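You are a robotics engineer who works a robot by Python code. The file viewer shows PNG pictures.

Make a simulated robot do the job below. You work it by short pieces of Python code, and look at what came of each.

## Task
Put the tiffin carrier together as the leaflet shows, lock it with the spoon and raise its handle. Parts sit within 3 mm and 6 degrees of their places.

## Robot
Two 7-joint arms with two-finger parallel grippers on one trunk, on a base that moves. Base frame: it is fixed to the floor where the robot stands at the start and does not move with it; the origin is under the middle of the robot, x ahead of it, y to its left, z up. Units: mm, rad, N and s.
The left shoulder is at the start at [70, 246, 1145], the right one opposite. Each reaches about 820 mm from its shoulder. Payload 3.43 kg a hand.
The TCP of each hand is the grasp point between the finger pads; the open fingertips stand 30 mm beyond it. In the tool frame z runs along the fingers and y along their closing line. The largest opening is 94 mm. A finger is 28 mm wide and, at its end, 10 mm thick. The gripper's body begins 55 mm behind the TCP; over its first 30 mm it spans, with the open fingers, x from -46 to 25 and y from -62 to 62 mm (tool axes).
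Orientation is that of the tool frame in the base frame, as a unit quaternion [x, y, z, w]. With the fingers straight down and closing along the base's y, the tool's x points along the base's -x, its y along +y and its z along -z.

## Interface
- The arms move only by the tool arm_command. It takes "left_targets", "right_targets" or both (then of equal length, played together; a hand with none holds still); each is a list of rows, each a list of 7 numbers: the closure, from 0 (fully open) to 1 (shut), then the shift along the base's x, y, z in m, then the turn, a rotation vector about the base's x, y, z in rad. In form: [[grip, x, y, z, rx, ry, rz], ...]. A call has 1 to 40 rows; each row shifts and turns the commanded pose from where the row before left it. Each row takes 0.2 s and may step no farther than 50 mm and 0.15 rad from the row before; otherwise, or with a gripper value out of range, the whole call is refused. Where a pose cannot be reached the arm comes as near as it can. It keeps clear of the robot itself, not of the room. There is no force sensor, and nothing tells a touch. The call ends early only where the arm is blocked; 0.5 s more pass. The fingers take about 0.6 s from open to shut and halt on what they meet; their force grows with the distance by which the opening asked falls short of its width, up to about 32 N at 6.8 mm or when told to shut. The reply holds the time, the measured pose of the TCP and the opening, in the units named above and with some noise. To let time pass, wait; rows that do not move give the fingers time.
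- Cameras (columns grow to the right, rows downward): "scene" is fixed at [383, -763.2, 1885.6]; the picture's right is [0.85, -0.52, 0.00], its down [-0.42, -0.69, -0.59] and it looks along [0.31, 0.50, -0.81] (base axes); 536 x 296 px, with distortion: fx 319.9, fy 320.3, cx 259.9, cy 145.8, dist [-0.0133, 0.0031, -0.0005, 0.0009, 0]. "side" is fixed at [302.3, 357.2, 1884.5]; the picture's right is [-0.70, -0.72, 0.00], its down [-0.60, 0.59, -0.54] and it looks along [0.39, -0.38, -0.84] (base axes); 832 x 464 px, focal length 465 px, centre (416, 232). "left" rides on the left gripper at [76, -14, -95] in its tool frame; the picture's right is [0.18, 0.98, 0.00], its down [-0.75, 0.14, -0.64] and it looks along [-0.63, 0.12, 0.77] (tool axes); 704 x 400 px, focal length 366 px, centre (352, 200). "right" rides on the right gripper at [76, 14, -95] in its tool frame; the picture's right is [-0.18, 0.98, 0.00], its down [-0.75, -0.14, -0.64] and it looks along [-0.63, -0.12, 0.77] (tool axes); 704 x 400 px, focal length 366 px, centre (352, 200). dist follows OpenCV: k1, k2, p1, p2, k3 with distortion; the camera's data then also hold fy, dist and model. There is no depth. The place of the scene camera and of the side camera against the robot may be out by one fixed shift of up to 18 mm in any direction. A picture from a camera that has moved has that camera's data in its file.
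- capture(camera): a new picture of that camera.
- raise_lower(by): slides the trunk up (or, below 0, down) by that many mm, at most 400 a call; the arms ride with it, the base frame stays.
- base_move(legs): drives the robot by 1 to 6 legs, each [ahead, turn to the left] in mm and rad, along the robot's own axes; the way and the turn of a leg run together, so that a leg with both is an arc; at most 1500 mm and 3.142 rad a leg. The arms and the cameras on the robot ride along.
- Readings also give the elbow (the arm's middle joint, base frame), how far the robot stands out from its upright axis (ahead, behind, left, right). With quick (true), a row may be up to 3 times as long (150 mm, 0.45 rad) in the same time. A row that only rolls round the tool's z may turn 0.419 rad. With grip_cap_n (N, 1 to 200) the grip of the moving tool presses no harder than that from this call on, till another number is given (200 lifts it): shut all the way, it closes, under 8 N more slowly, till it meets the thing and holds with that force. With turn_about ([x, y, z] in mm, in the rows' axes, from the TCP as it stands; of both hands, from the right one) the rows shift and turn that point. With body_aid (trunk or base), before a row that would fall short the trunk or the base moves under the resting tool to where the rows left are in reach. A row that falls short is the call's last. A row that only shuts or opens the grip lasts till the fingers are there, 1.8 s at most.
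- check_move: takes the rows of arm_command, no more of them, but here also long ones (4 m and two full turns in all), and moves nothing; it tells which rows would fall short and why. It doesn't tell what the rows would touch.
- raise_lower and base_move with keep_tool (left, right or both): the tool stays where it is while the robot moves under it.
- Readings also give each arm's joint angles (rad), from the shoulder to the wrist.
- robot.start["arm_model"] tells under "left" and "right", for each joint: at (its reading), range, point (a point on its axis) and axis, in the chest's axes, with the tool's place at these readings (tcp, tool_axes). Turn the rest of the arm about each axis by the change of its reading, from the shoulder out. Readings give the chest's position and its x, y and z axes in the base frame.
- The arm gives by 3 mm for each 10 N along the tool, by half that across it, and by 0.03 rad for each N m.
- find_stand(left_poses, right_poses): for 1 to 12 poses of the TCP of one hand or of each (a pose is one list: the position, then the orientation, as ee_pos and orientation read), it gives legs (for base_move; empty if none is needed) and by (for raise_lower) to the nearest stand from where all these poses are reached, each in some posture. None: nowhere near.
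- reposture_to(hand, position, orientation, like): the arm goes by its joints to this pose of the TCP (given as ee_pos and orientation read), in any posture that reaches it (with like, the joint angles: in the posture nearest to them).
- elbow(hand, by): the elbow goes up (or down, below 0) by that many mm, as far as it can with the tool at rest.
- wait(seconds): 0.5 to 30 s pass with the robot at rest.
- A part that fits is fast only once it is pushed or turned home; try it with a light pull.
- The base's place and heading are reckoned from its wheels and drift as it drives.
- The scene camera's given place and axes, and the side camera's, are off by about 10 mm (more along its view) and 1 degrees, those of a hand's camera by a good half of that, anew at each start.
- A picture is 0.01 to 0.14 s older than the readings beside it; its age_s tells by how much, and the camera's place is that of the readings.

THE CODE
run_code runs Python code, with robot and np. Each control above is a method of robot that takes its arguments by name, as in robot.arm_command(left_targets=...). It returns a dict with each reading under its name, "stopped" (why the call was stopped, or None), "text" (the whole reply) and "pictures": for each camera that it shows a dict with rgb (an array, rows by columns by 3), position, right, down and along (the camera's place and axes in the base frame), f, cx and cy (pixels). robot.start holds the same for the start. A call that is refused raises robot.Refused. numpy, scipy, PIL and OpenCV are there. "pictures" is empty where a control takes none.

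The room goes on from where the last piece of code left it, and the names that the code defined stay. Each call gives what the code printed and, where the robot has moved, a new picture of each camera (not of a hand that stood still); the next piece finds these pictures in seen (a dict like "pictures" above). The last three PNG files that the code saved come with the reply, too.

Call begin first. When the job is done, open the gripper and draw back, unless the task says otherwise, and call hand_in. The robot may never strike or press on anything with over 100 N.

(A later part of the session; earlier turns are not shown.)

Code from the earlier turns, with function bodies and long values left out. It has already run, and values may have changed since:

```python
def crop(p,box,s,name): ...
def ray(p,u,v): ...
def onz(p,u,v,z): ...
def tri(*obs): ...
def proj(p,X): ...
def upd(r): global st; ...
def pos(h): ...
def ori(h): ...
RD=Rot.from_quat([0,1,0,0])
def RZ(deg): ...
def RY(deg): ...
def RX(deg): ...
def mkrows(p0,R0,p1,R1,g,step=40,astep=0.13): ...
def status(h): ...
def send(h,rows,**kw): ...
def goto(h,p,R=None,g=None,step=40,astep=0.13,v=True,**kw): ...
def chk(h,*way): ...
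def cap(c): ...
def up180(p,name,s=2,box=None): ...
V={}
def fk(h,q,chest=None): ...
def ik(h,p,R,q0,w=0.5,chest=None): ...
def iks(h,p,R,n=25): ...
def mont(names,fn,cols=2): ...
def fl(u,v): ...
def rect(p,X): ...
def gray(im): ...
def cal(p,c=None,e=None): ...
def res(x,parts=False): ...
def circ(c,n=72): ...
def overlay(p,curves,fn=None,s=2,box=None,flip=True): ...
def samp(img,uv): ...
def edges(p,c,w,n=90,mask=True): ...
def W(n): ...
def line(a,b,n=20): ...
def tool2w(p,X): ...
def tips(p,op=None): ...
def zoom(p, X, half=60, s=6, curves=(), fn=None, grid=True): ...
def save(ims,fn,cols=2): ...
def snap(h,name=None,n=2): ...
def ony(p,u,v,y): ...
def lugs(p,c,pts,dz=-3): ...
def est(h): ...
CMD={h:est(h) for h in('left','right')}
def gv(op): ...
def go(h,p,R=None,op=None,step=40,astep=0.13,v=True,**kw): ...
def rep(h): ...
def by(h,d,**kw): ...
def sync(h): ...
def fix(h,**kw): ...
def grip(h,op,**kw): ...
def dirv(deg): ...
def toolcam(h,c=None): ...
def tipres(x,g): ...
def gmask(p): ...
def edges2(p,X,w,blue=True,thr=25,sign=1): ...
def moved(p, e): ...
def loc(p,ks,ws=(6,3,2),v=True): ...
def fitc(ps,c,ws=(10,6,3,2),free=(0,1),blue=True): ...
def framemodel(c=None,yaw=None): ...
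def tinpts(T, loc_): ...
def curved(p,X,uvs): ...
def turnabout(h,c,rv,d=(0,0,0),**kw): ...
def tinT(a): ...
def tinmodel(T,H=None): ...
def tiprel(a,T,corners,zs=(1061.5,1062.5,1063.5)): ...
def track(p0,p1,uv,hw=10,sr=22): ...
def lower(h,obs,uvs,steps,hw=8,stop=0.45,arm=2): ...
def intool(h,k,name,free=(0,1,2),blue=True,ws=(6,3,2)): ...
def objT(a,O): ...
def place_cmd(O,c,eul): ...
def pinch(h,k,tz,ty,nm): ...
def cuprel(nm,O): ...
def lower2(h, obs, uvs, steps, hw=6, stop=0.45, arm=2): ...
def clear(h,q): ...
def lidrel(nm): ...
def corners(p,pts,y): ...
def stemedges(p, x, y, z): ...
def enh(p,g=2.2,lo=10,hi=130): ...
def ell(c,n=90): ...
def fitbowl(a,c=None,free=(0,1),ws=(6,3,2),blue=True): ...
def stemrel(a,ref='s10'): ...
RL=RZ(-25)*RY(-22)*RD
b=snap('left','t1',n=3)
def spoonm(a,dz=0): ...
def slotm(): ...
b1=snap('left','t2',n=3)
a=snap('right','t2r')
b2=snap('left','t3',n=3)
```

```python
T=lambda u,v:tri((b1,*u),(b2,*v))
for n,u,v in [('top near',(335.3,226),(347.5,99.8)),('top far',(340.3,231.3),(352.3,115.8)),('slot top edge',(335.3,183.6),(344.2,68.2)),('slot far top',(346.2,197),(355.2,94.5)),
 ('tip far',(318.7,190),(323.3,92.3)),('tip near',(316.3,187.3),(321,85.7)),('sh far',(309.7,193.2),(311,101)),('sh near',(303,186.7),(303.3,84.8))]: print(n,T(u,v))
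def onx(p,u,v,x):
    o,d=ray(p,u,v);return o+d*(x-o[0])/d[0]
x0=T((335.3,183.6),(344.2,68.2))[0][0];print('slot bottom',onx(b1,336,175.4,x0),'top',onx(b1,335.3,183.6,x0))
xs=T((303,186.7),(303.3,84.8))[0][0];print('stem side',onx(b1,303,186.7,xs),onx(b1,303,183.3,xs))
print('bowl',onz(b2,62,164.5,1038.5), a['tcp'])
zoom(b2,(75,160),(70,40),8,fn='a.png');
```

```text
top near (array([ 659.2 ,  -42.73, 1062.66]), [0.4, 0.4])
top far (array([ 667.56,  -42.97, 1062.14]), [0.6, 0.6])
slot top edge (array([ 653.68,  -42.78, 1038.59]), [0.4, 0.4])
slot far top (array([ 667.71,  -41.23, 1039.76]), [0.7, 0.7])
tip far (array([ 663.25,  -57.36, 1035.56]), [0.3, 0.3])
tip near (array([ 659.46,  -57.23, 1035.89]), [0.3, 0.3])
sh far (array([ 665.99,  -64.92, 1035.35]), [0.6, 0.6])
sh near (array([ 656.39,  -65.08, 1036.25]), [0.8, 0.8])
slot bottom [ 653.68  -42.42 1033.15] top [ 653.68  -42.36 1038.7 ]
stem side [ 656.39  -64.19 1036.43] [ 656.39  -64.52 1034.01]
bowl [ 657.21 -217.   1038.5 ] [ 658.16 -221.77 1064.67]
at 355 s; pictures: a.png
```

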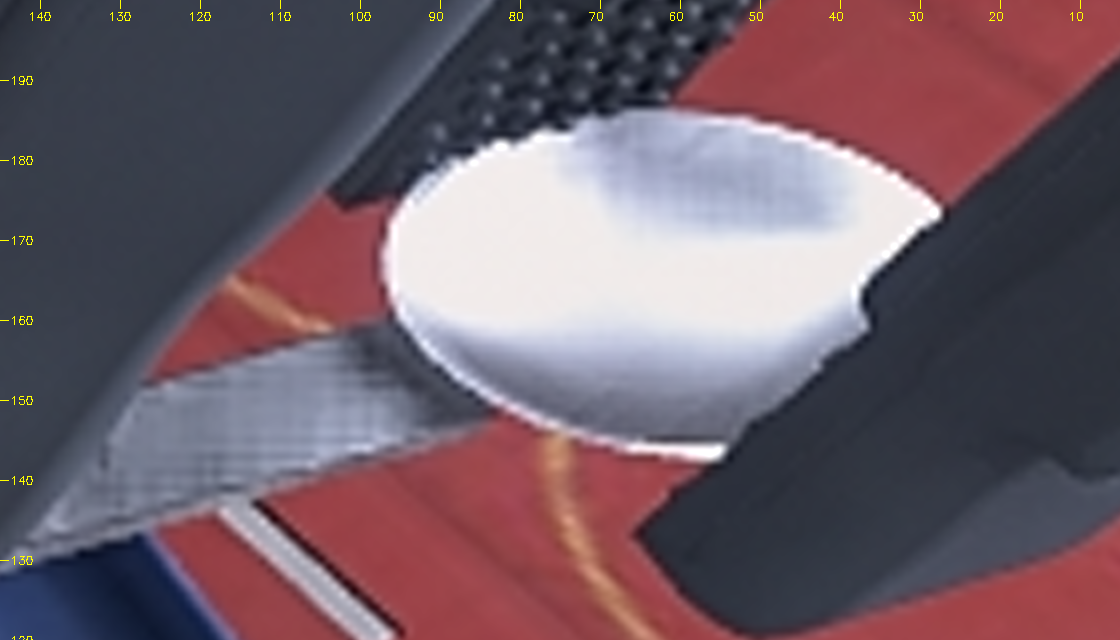

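```python
turnabout('right',CMD['right'][0],[0.4,0,0],d=[2.0,6,0.2],step=3)
b2=snap('left','t4',n=3)
go('left',[590,-5,1125],RZ(-28)*RY(-22)*RD,step=30)
go('left',[585,-5,1088],step=20)
b1=snap('left','t5',n=3)
save([zoom(b1,[664,-55,1040],(50,35),12),zoom(b2,[664,-55,1040],(50,35),12)],'a.png',1)
```

```text
right est [ 661.38 -213.57 1063.66] err [-0.32  0.43 -0.84] read err [-0.9  0.4 -0.3] rot err [-0.09 -0.27 -0.08] open 27.5 q [2.089, 1.014, 1.321, 2.018, -0.592, -1.986, 0.093] t 355.7
left est [ 589.42   -7.26 1126.45] err [-0.58 -2.26  1.45] read err [-0.4 -1.8  1. ] rot err [-0.15  0.11  0.03] open 94.0 q [2.433, 0.48, 1.347, 2.117, -0.75, -1.407, 1.482] t 357.0
left est [ 583.57   -5.87 1088.79] err [-1.43 -0.87  0.79] read err [-1.  -1.   1.7] rot err [0.03 0.15 0.06] open 94.0 q [2.389, 0.471, 1.307, 2.192, -0.871, -1.33, 1.536] t 358.0
at 358 s; pictures: scene, right, left, side, a.png
```

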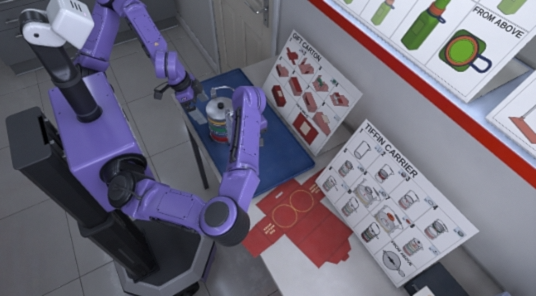

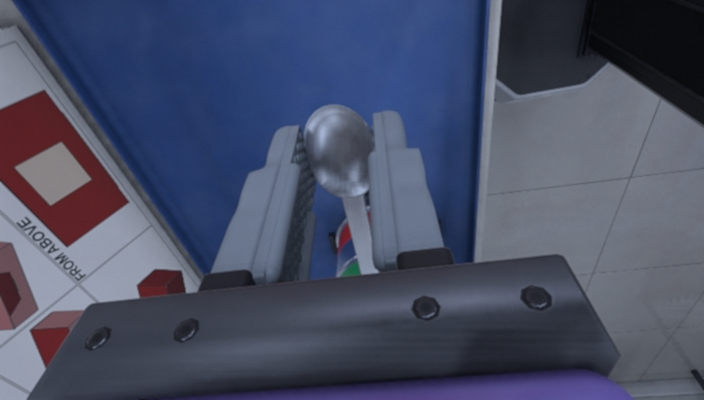

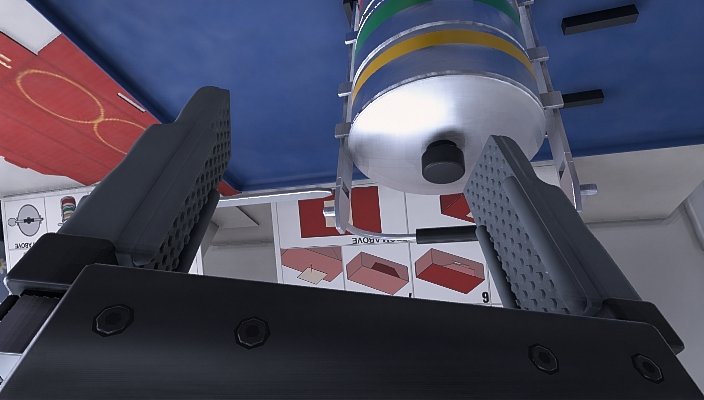

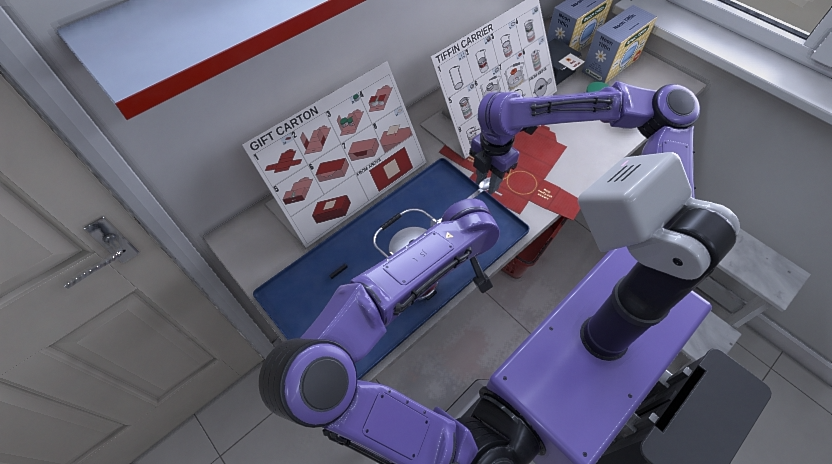

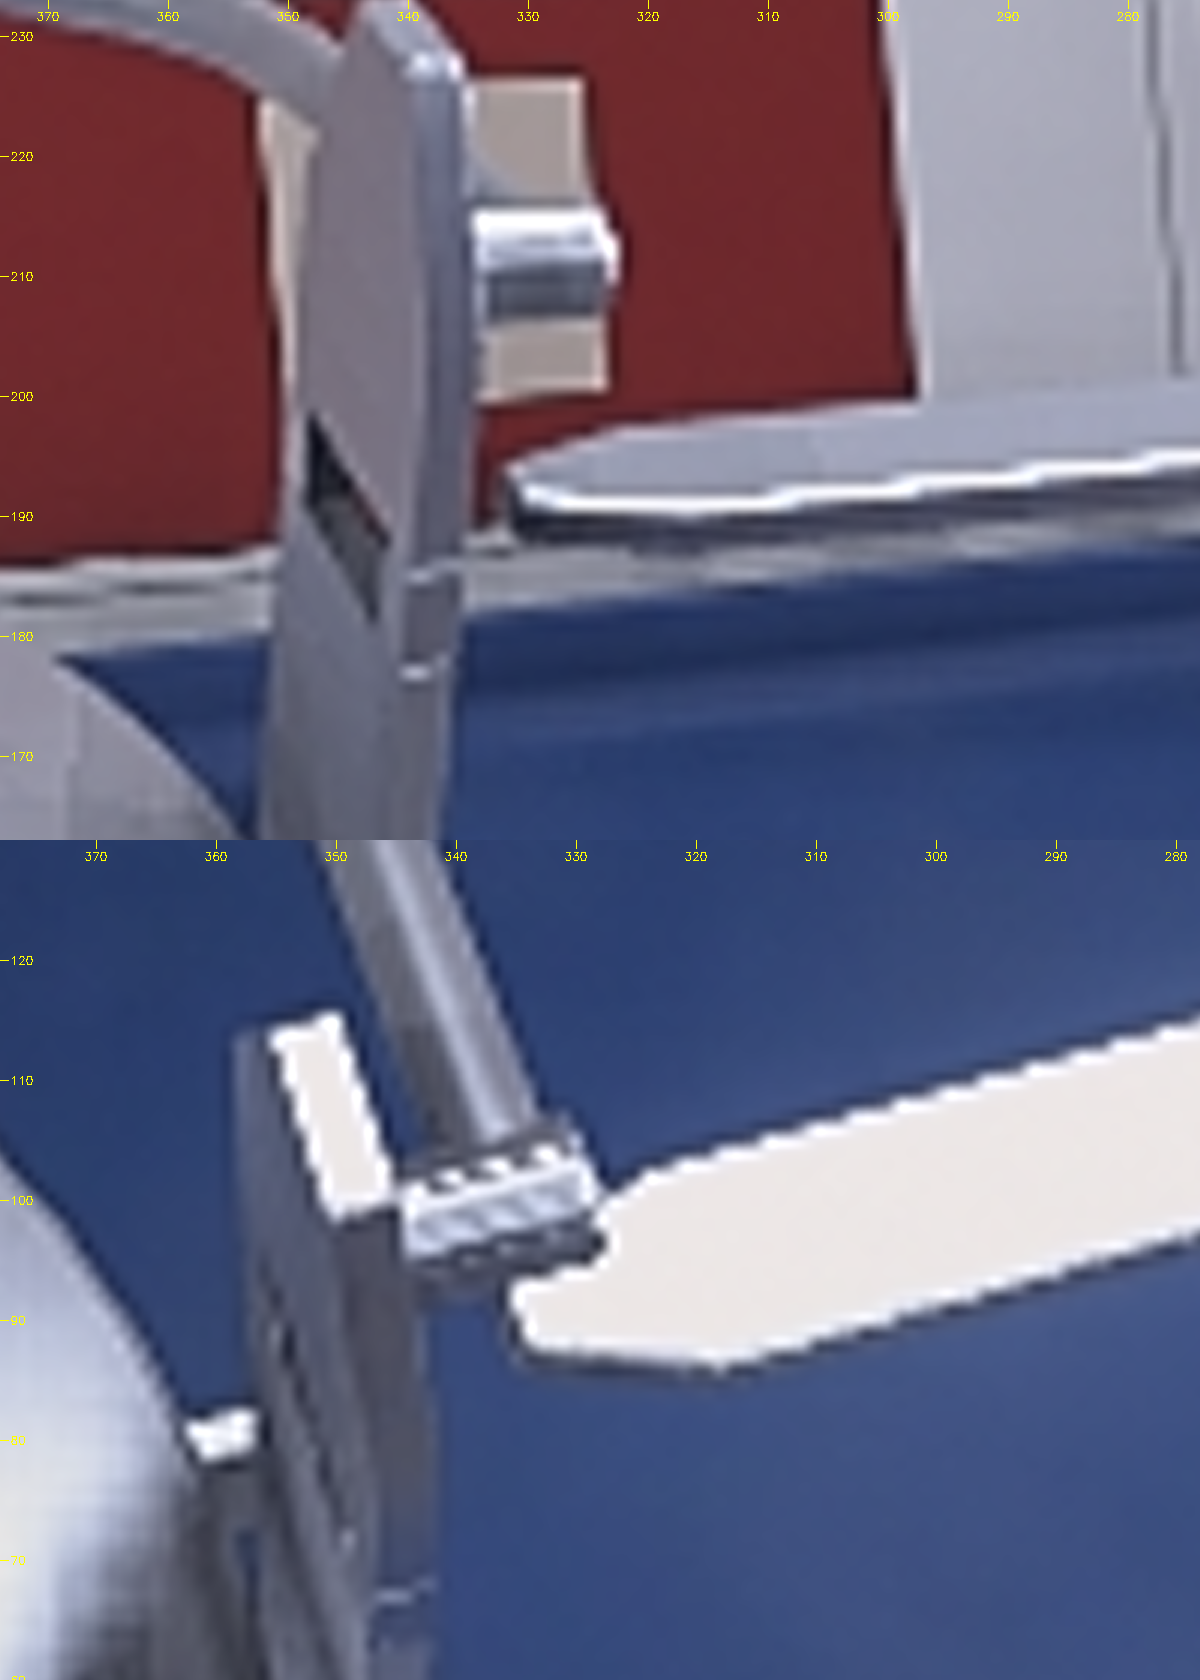

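```python
for n,u,v in [('top near',(337.3,227.5),(348,99.2)),('slot top edge',(337.6,185.3),(344.7,67.5)),
 ('tip near',(329.8,191.3),(333.8,87.3)),('sh far',(322.5,197.2),(324.3,102.2)),('sh near',(316,190.7),(316.5,86.2))]: print(n,T(u,v))
x0=T((337.6,185.3),(344.7,67.5))[0][0];print('slot bottom',onx(b1,338.2,177.1,x0),'top',onx(b1,337.6,185.3,x0))
xs=T((316,190.7),(316.5,86.2))[0][0];print('stem side',onx(b1,316,190.7,xs),onx(b1,316,187.3,xs))
AX=dirv(88.55)
def push(d,n,uvs,ref):
    for k in range(n):
        by('right',AX*d,step=3,v=False);p=snap('left')
        print(CMD['right'][0].round(1),pos('right'),[track(ref,p,uv,6).round(1).tolist() for uv in uvs])
    return p
p=push(4,4,[(338,227),(326,211),(343,131),(587,190)],b1)
zoom(p,[664,-45,1040],(50,35),12,fn='a.png');
```

```text
top near (array([ 659.04,  -42.89, 1062.64]), [0.1, 0.1])
slot top edge (array([ 653.46,  -42.79, 1038.73]), [0.2, 0.2])
tip near (array([ 662.07,  -51.26, 1036.75]), [0.4, 0.4])
sh far (array([ 668.26,  -58.6 , 1036.57]), [0.5, 0.5])
sh near (array([ 658.78,  -59.07, 1037.26]), [0.6, 0.6])
slot bottom [ 653.46  -42.68 1033.24] top [ 653.46  -42.58 1038.78]
stem side [ 658.78  -58.37 1037.41] [ 658.78  -58.65 1035.01]
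[ 661.8 -210.  1064.5] [ 661.1 -210.9 1064.3] [[-0.1, 0.1], [0.0, 0.1], [0.1, 0.1], [2.7, 0.2]]
[ 661.9 -206.  1064.5] [ 663.3 -205.5 1065.4] [[0.1, -0.0], [0.3, -0.0], [0.3, 0.1], [2.5, 0.2]]
[ 662.  -202.  1064.5] [ 661.6 -202.7 1064.8] [[-0.1, 0.0], [0.1, 0.0], [0.1, 0.1], [2.2, 0.2]]
[ 662.1 -198.  1064.5] [ 661.4 -197.8 1065.3] [[-0.1, 0.1], [-0.0, 0.1], [0.1, 0.1], [2.1, 0.2]]
at 361 s; pictures: scene, right, side, a.png
```

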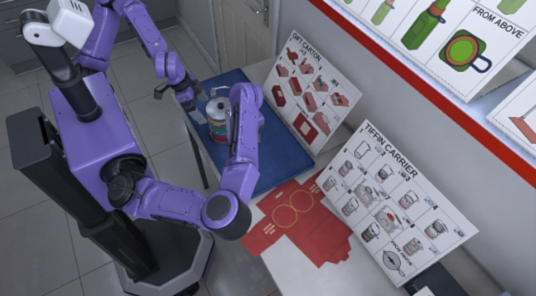

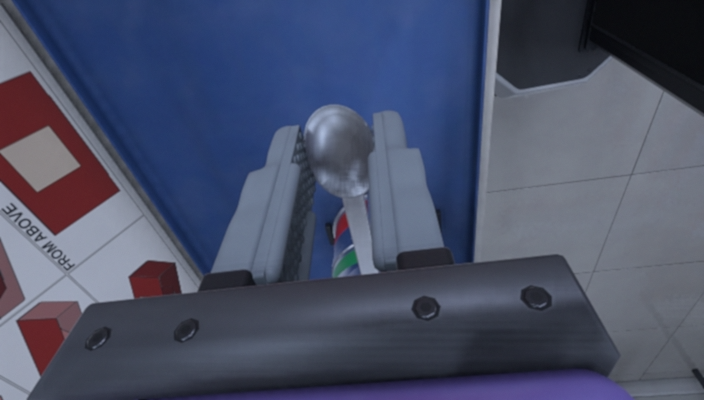

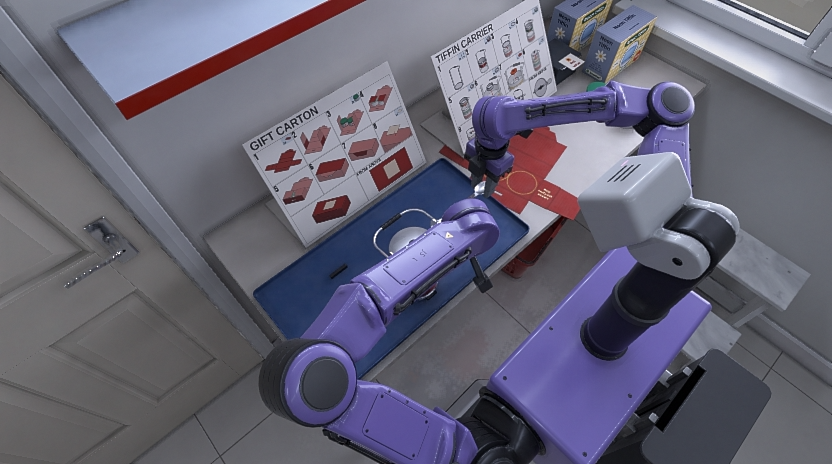

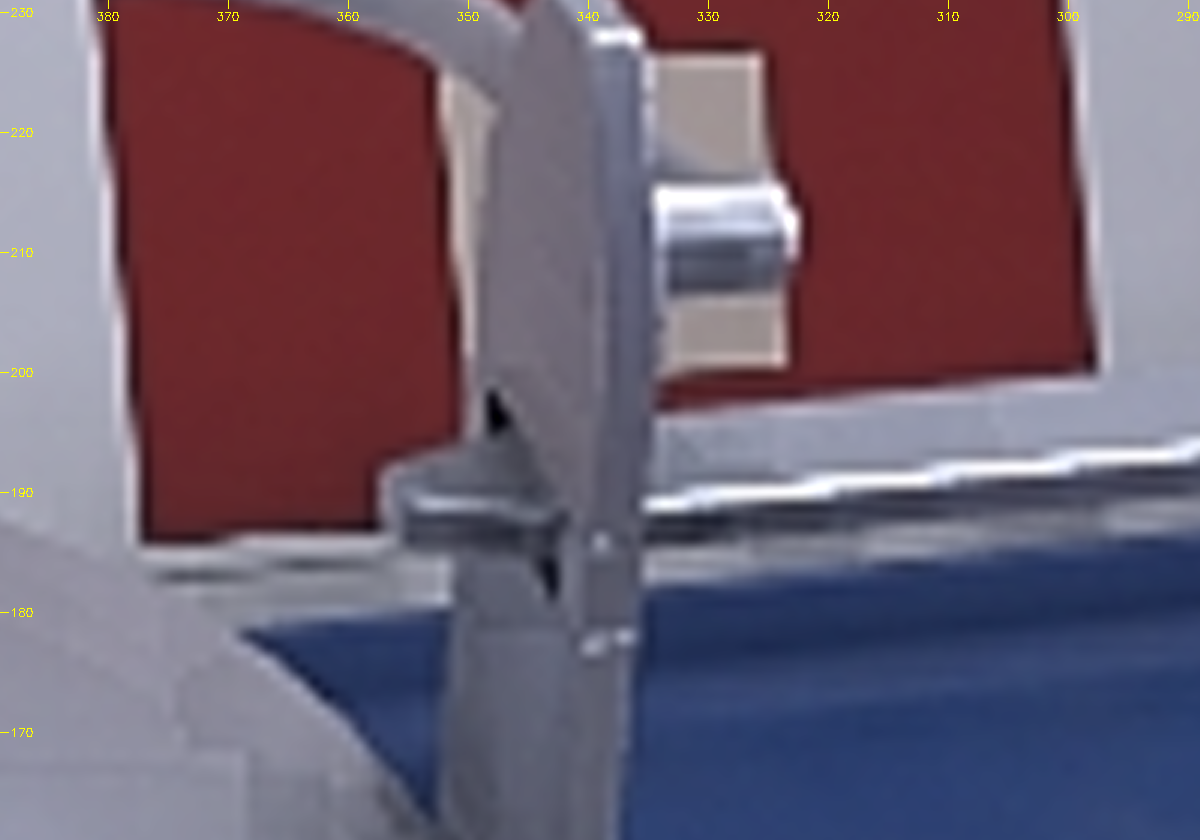

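```python
ref=p
p=push(8,4,[(338,227),(326,211),(343,131),(587,190),(443,176)],ref)
zoom(p,[665,-10,1035],(80,40),8,fn='a.png');
```

```text
[ 662.3 -190.  1064.5] [ 661.5 -190.3 1064.9] [[0.1, -0.1], [0.3, -0.0], [0.1, 0.0], [0.4, 0.1], [0.2, -0.4]]
[ 662.5 -182.  1064.5] [ 662.  -181.7 1064.9] [[0.1, -0.1], [0.4, -0.0], [0.1, 0.0], [0.3, 0.1], [0.3, -0.4]]
[ 662.7 -174.  1064.5] [ 662.  -173.3 1065.7] [[0.2, -0.2], [0.3, -0.1], [-0.1, -0.1], [0.0, -0.1], [0.6, -0.5]]
[ 662.9 -166.  1064.5] [ 663.7 -165.2 1065.1] [[0.3, -0.2], [0.7, 0.2], [0.3, 0.2], [1.6, 0.0], [0.3, -0.4]]
at 365 s; pictures: scene, right, side, a.png
```

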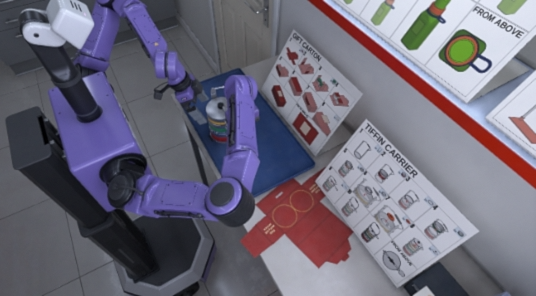

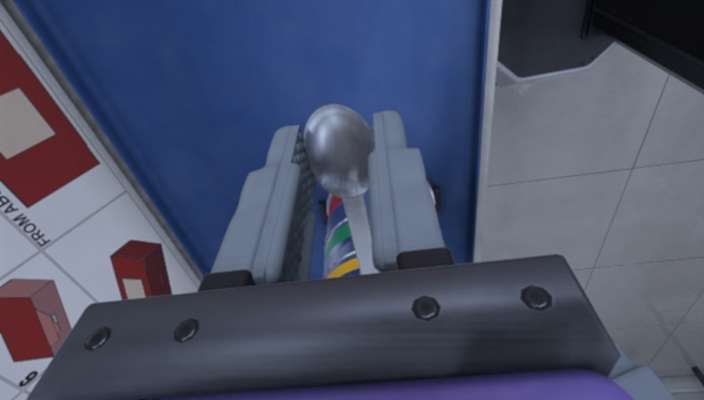

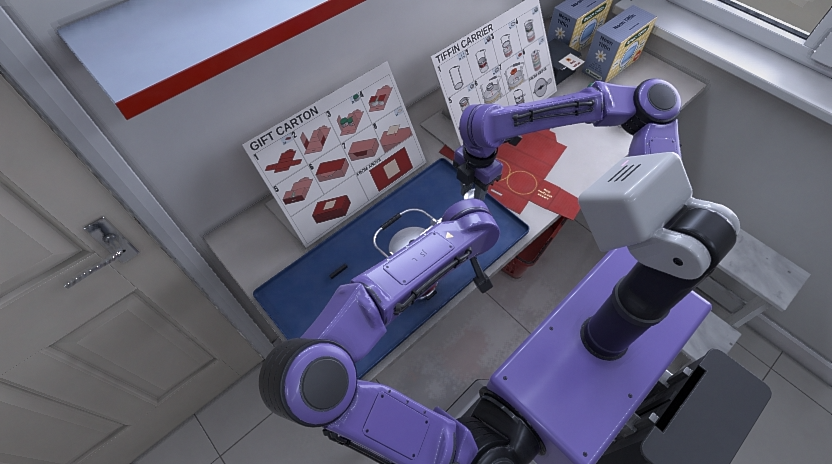

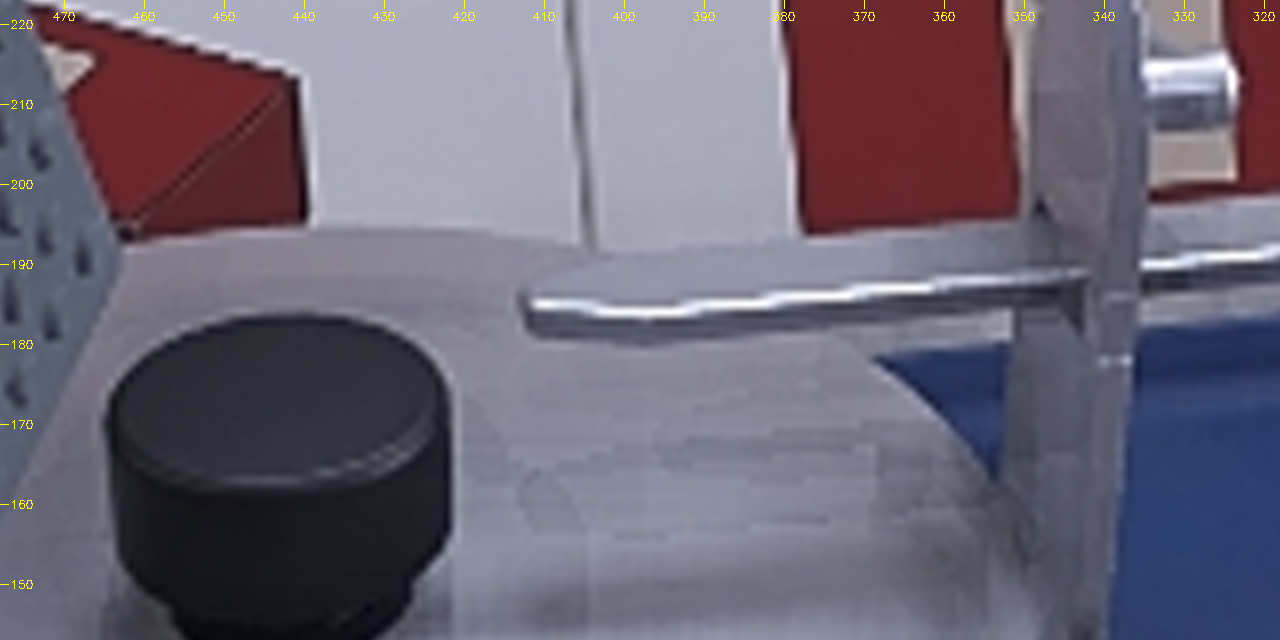

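```python
RL2=RZ(-3)*RY(-22)*RD
chk('left',([582,66,1088],RL2),([590,70,1125],RL2),([665,72,1125],RZ(-10)*RD))
go('left',[582,66,1088],RL2,step=25)
ref=snap('left','t6')
uvs=[tuple(proj(ref,X).round().astype(int)) for X in ([662,74.4,1062],[667,82,1049],[664,-51,1049])];print(uvs)
p=push(10,6,uvs,ref)
zoom(p,[665,50,1035],(80,40),8,fn='a.png');
```

```text
every row is in reach
left est [ 582.01   65.78 1088.88] err [ 0.01 -0.22  0.88] read err [-0.3 -0.5  1.9] rot err [-0.03 -0.14 -0.1 ] open 94.0 q [2.581, 0.59, 1.154, 2.316, -0.801, -1.407, 1.899] t 366.5
[(np.int64(357), np.int64(224)), (np.int64(370), np.int64(209)), (np.int64(128), np.int64(180))]
[ 663.2 -156.  1064.5] [ 662.8 -154.9 1065.2] [[0.0, -0.0], [0.4, -0.1], [0.5, -1.1]]
[ 663.4 -146.  1064.5] [ 663.5 -144.9 1063.9] [[0.0, -0.1], [0.4, -0.1], [nan, nan]]
[ 663.7 -136.  1064.5] [ 662.5 -134.5 1064.2] [[0.1, 0.0], [0.5, -0.1], [-1.0, 0.9]]
[ 663.9 -126.  1064.5] [ 664.3 -125.9 1065.5] [[0.0, -0.0], [0.4, -0.1], [-1.9, 1.3]]
[ 664.2 -116.  1064.5] [ 664.  -113.4 1065.5] [[-0.1, -0.4], [0.4, -0.2], [-21.4, -16.1]]
[ 664.4 -106.  1064.5] [ 664.7 -104.  1065.4] [[0.0, 0.0], [0.4, -0.0], [-20.3, -16.8]]
at 374 s; pictures: scene, right, left, side, a.png
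```

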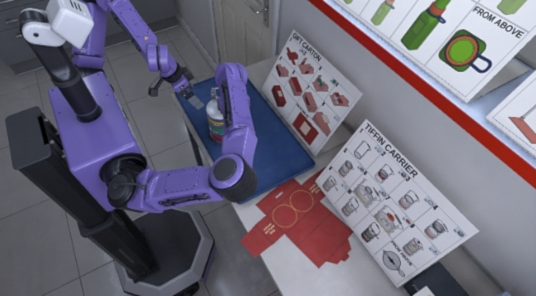

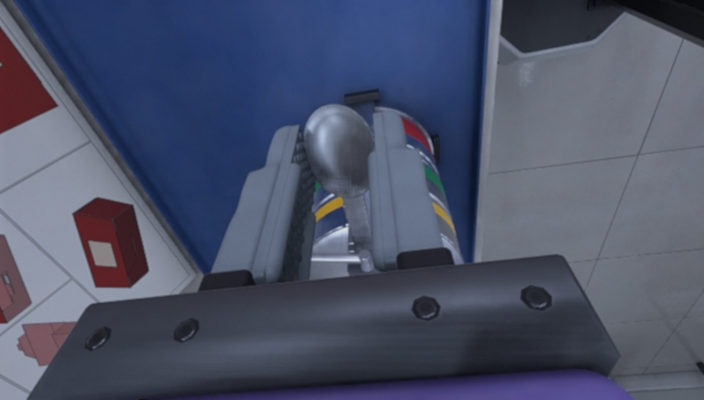

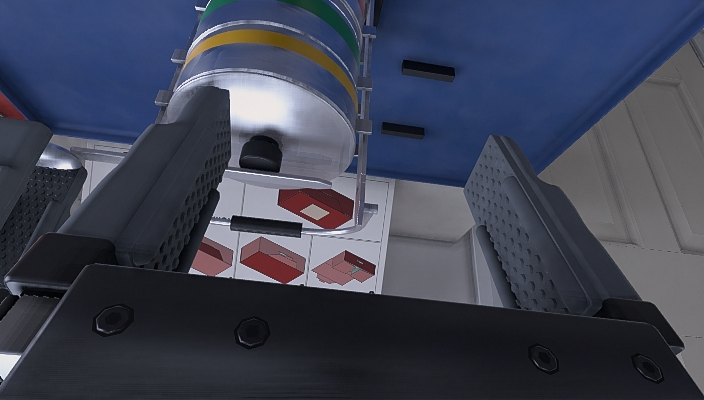

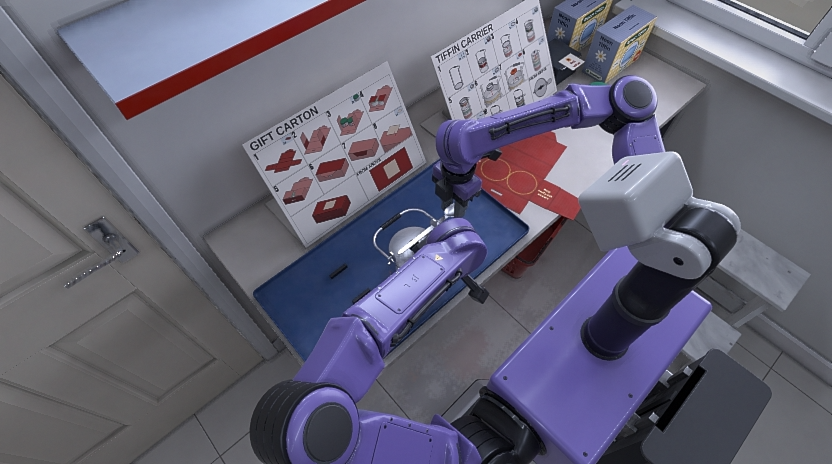

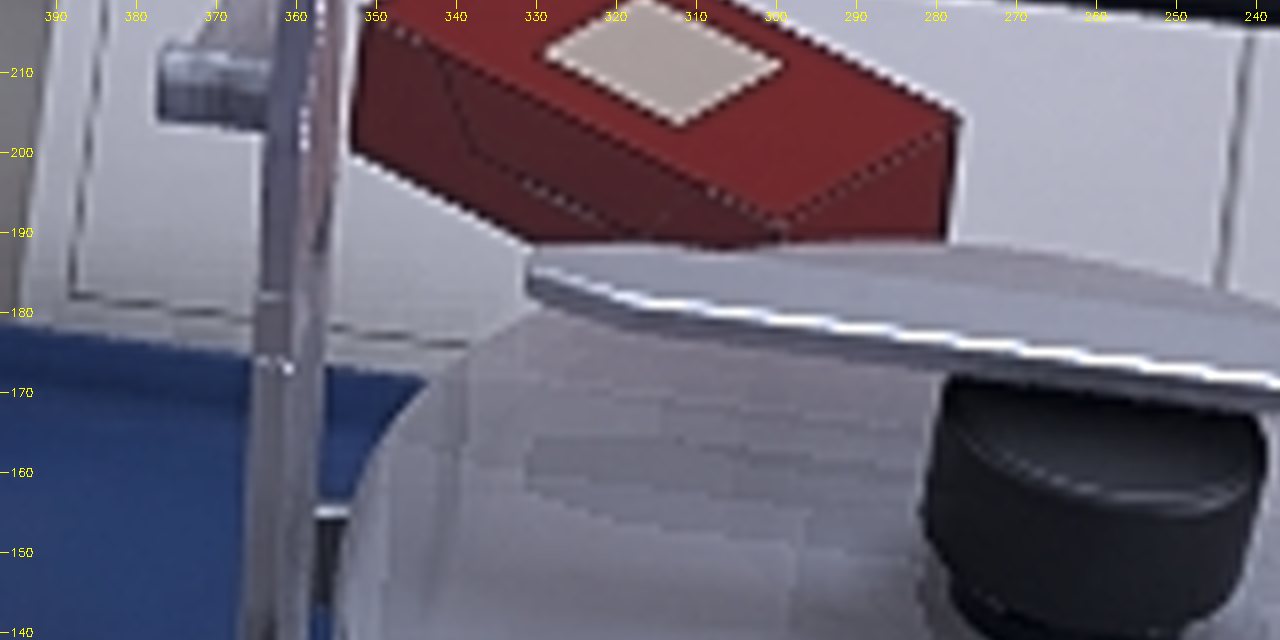

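```python
p=push(8,1,uvs[:2],ref)
b1=snap('left','t7',n=3)
go('left',[590,70,1125],step=20)
go('left',[660,75,1125],RZ(-10)*RD,step=30)
b2=snap('left','t8',n=3)
save([zoom(b1,[666,65,1042],(50,35),12),zoom(b2,[666,65,1042],(50,35),12)],'a.png',1)
```

```text
[ 664.6  -98.  1064.5] [ 665.9  -96.7 1065.3] [[0.0, -0.0], [0.3, -0.0]]
left est [ 590.36   69.77 1127.35] err [ 0.36 -0.23  2.35] read err [ 1.  -1.2  3. ] rot err [-0.04 -0.22 -0.17] open 94.0 q [2.62, 0.62, 1.187, 2.244, -0.686, -1.497, 1.836] t 376.1
left est [ 659.45   75.55 1125.69] err [-0.55  0.55  0.69] read err [-0.8  0.2  0.7] rot err [-0.27  0.01 -0.13] open 94.0 q [2.388, 0.499, 1.145, 1.778, -0.328, -1.77, 1.457] t 377.6
at 378 s; pictures: scene, right, left, side, a.png
```

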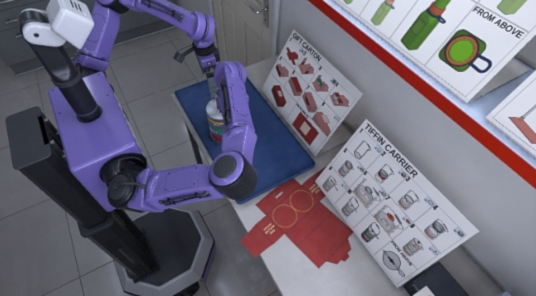

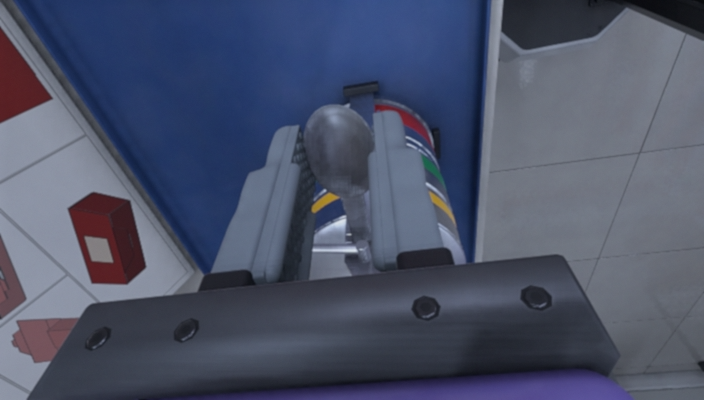

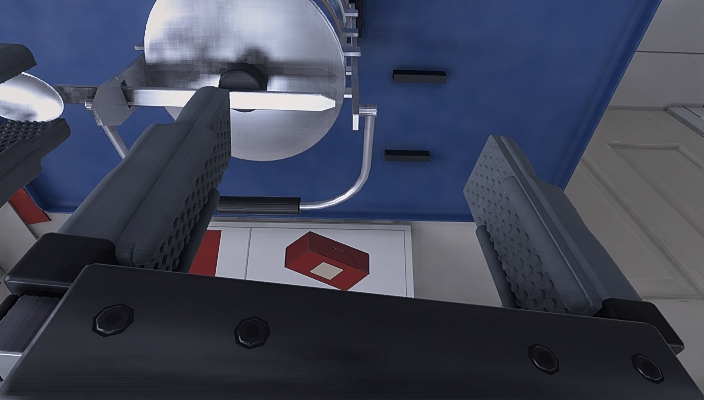

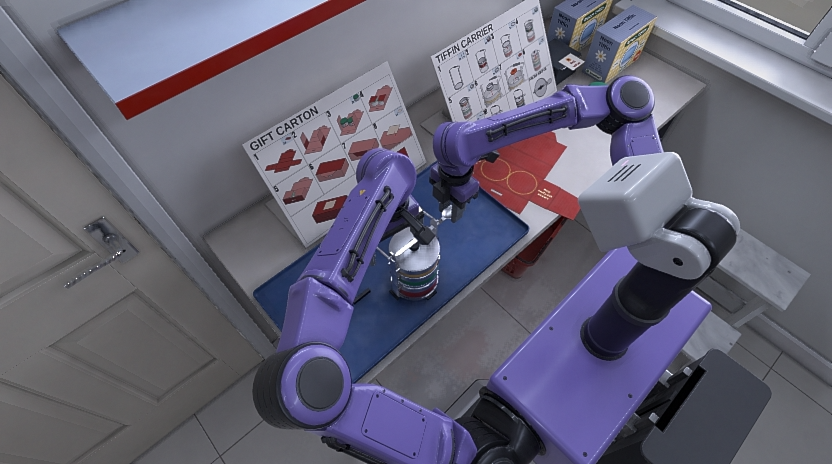

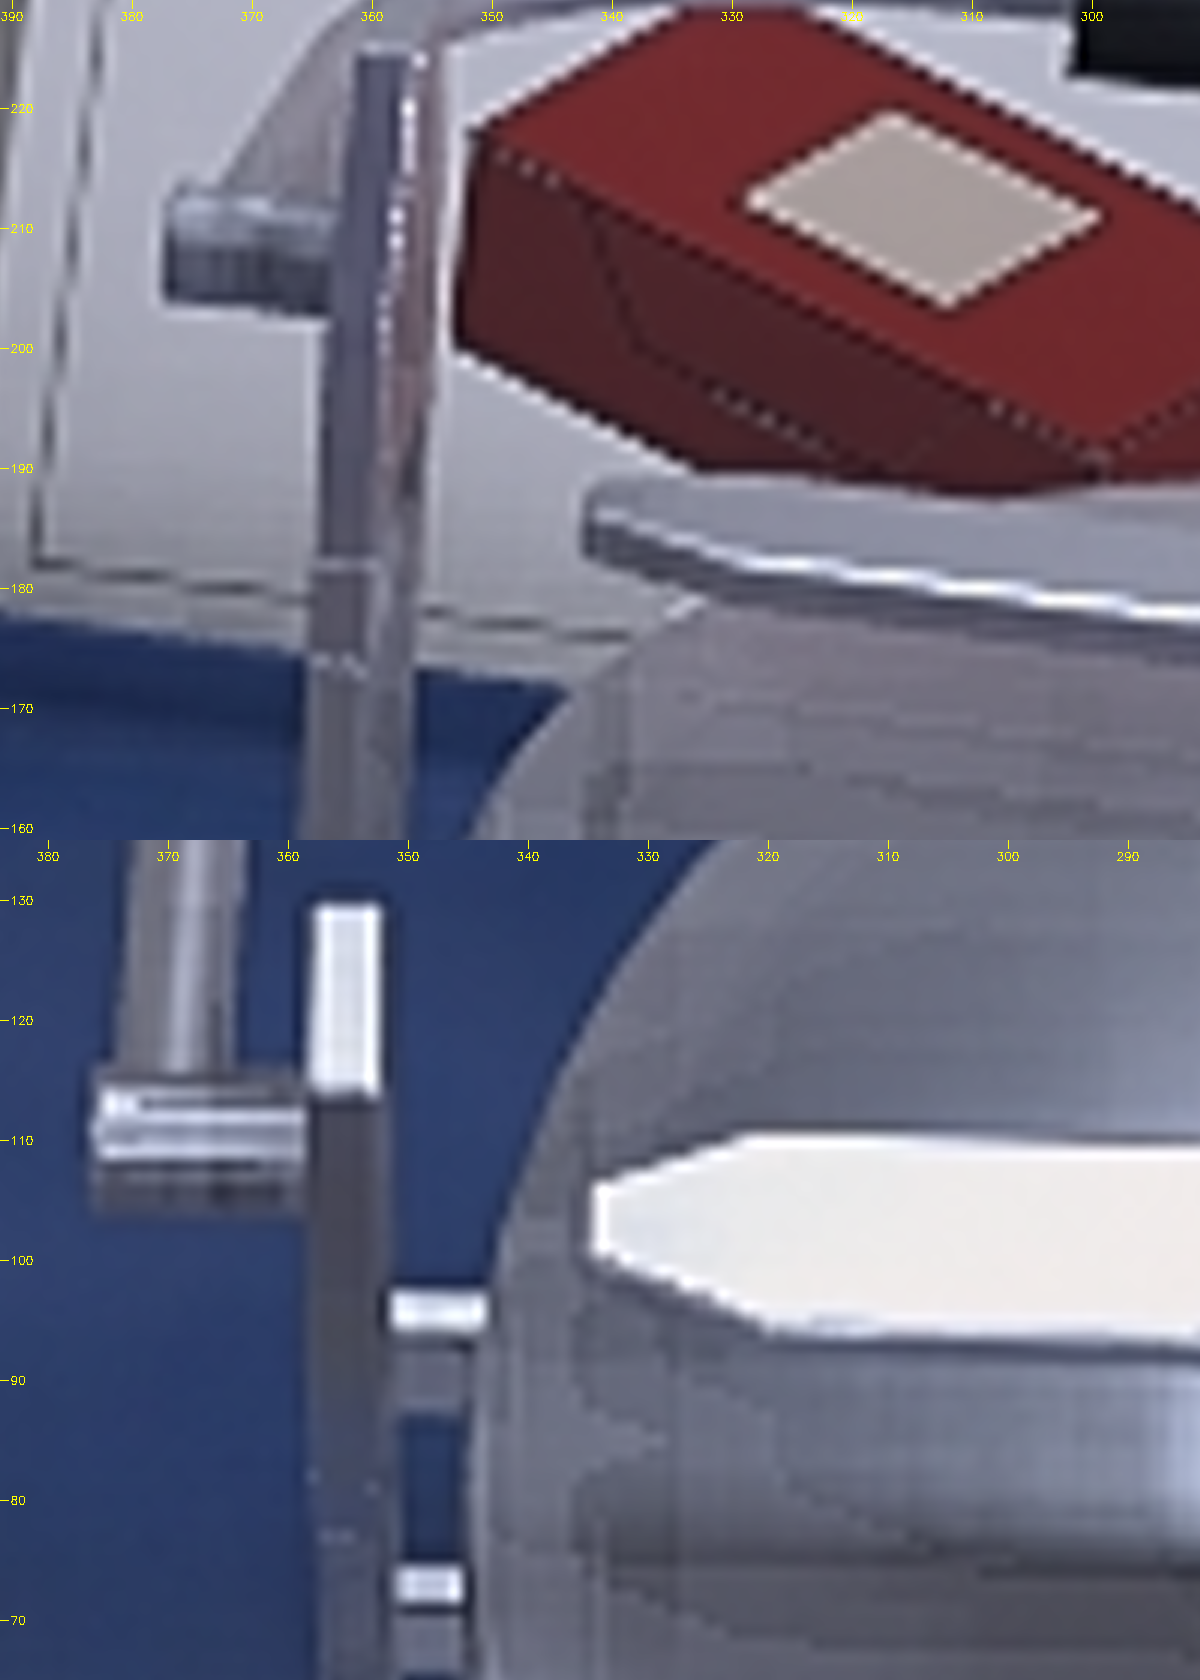

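```python
for n,u,v in [('top near',(359,224.5),(355.2,114)),('slot top edge',(362.2,182),(355.5,81.5)),('slot bot edge',(362.8,173.8),(355.6,77)),
 ('tip near',(342,186.3),(334.5,100.5)),('sh far',(329,189.6),(322,110.4)),('sh near',(329,182.2),(320.3,94.2))]: print(n,T(u,v))
xs=T((329,182.2),(320.3,94.2))[0][0];print('stem side',onx(b1,329,182.2,xs),onx(b1,329,178.7,xs))
print('top far',onz(b2,355,129.6,T((359,224.5),(355.2,114))[0][2]))
import glob;print(glob.glob('*.png'))
for k in ('r1','r2','l1','l2'): print(k,V[k]['tcp'])
save([V['r1']['rgb'][::-1,::-1],V['r2']['rgb'][::-1,::-1]],'a.png',2)
```

```text
top near (array([ 663.87,   75.54, 1061.12]), [0.3, 0.3])
slot top edge (array([ 658.21,   75.62, 1037.08]), [0.0, 0.0])
slot bot edge (array([ 658.03,   75.71, 1031.66]), [0.0, 0.0])
tip near (array([ 669.4 ,   64.88, 1034.84]), [0.1, 0.1])
sh far (array([ 675.14,   57.76, 1034.76]), [0.2, 0.2])
sh near (array([ 665.93,   57.24, 1035.05]), [0.2, 0.2])
stem side [ 665.93   57.   1035.09] [ 665.93   56.79 1032.71]
top far [ 671.98   75.3  1061.12]
['a.png', 'c.png', 'b.png']
r1 [ 679.7 -255.7 1089.2]
r2 [ 786.3 -229.1 1051.9]
l1 [ 729.2  211.6 1100. ]
l2 [ 630.1  219.7 1080.3]
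at 378 s; pictures: a.png
```

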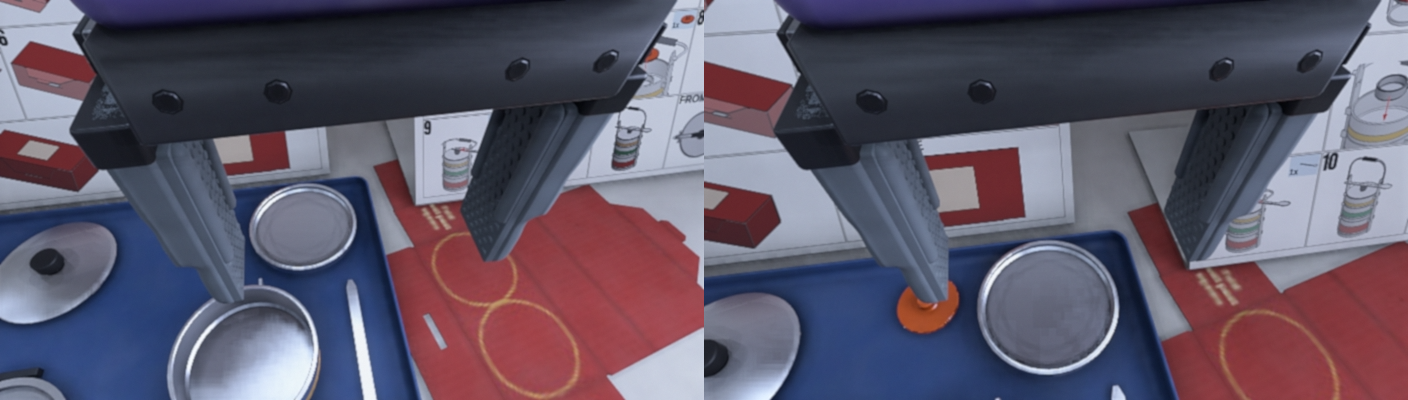

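```python
a=snap('right','t8r',n=3)
zoom(b2,(100,100),(60,40),10,fn='a.png');zoom(a,(350,225),(60,45),10,fn='b.png');
```

```text
at 378 s; pictures: a.png, b.png
```

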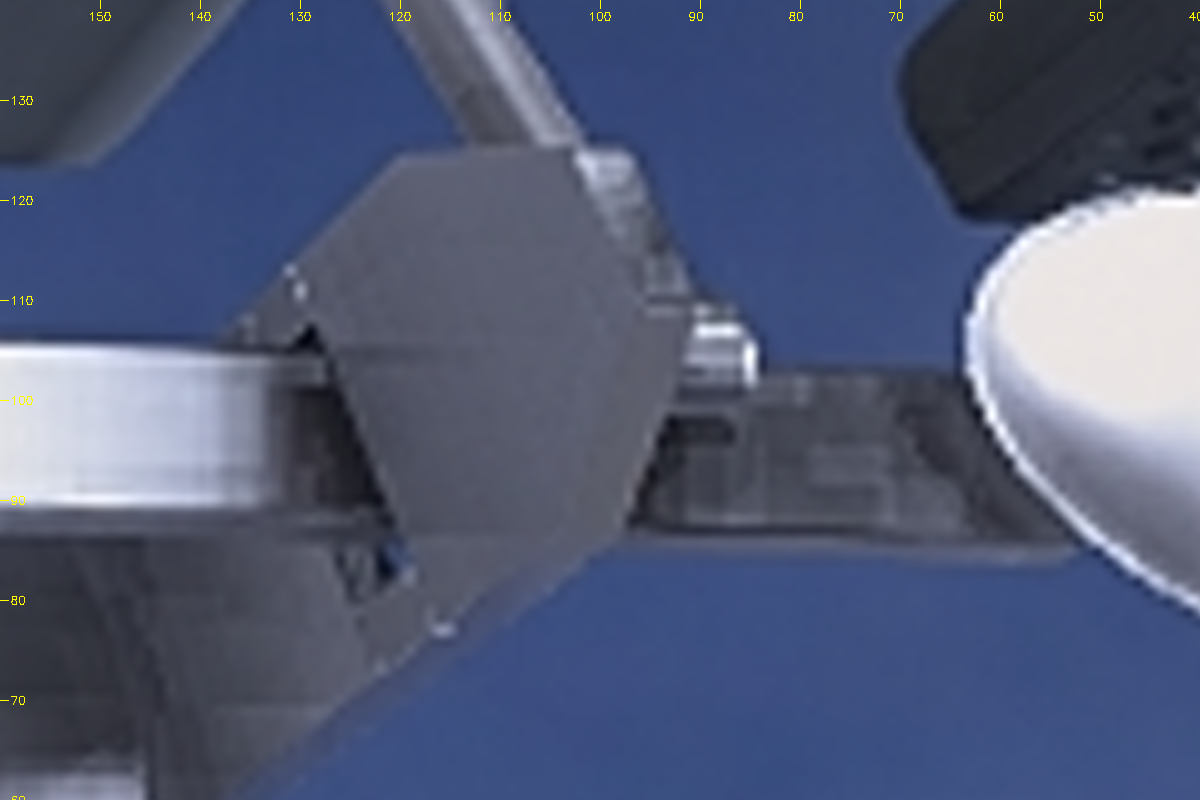

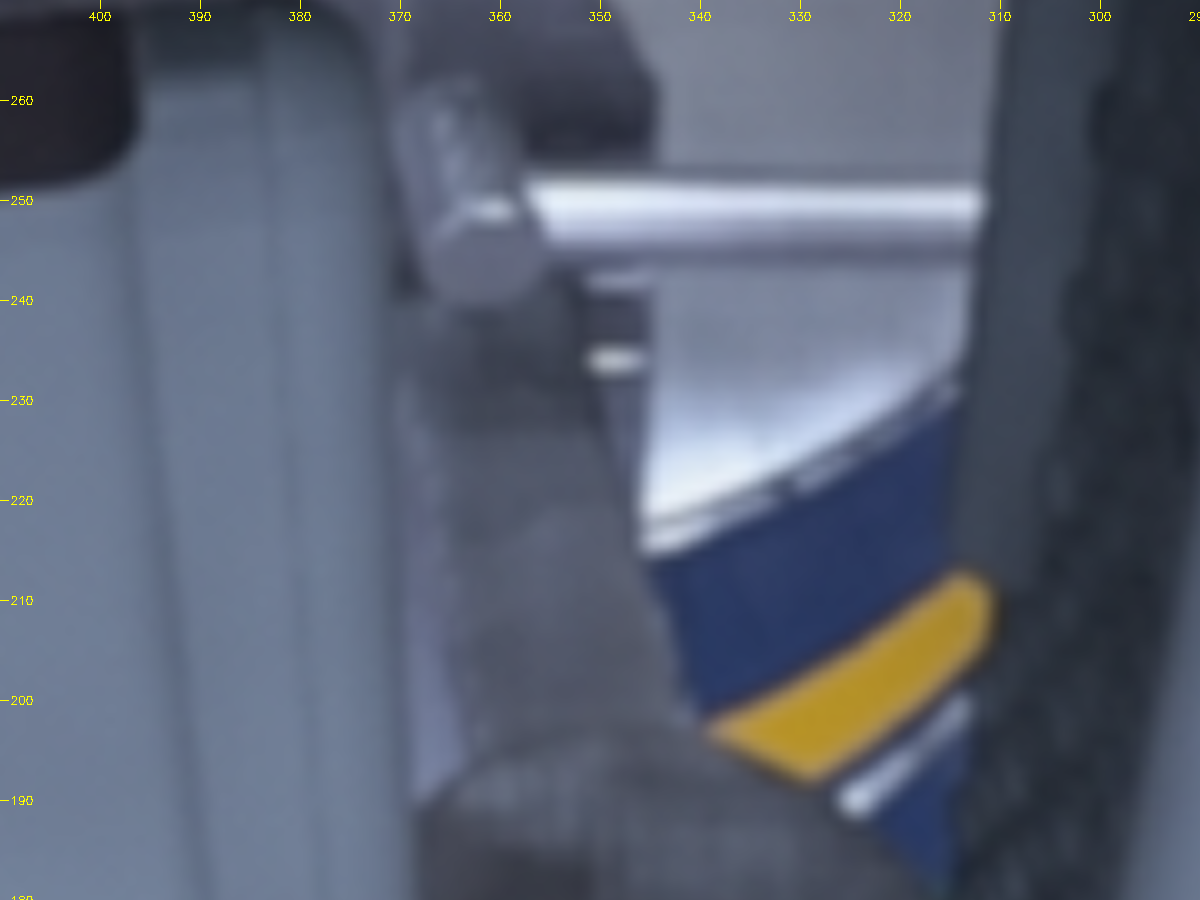

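```python
turnabout('right',[665,-44,1035],[0,0,0.45],d=[-1.5,3,0.3],step=2)
ref=snap('left','t9',n=3)
z=1034.9+.3
print('tip',onz(ref,*proj(ref,[668,68,z]),z))
zoom(ref,[666,65,1042],(50,35),12,fn='a.png');zoom(ref,(100,100),(60,40),10,fn='b.png');
```

```text
right est [ 664.7   -93.55 1064.95] err [1.14 1.49 0.15] read err [0.64 1.74 0.7 ] rot err [-0.12 -0.23 -0.12] open 27.5 q [2.054, 0.644, 1.365, 1.887, -0.59, -1.862, 0.239] t 378.3
tip [ 668.02   68.01 1035.2 ]
at 378 s; pictures: scene, right, side, a.png, b.png
```

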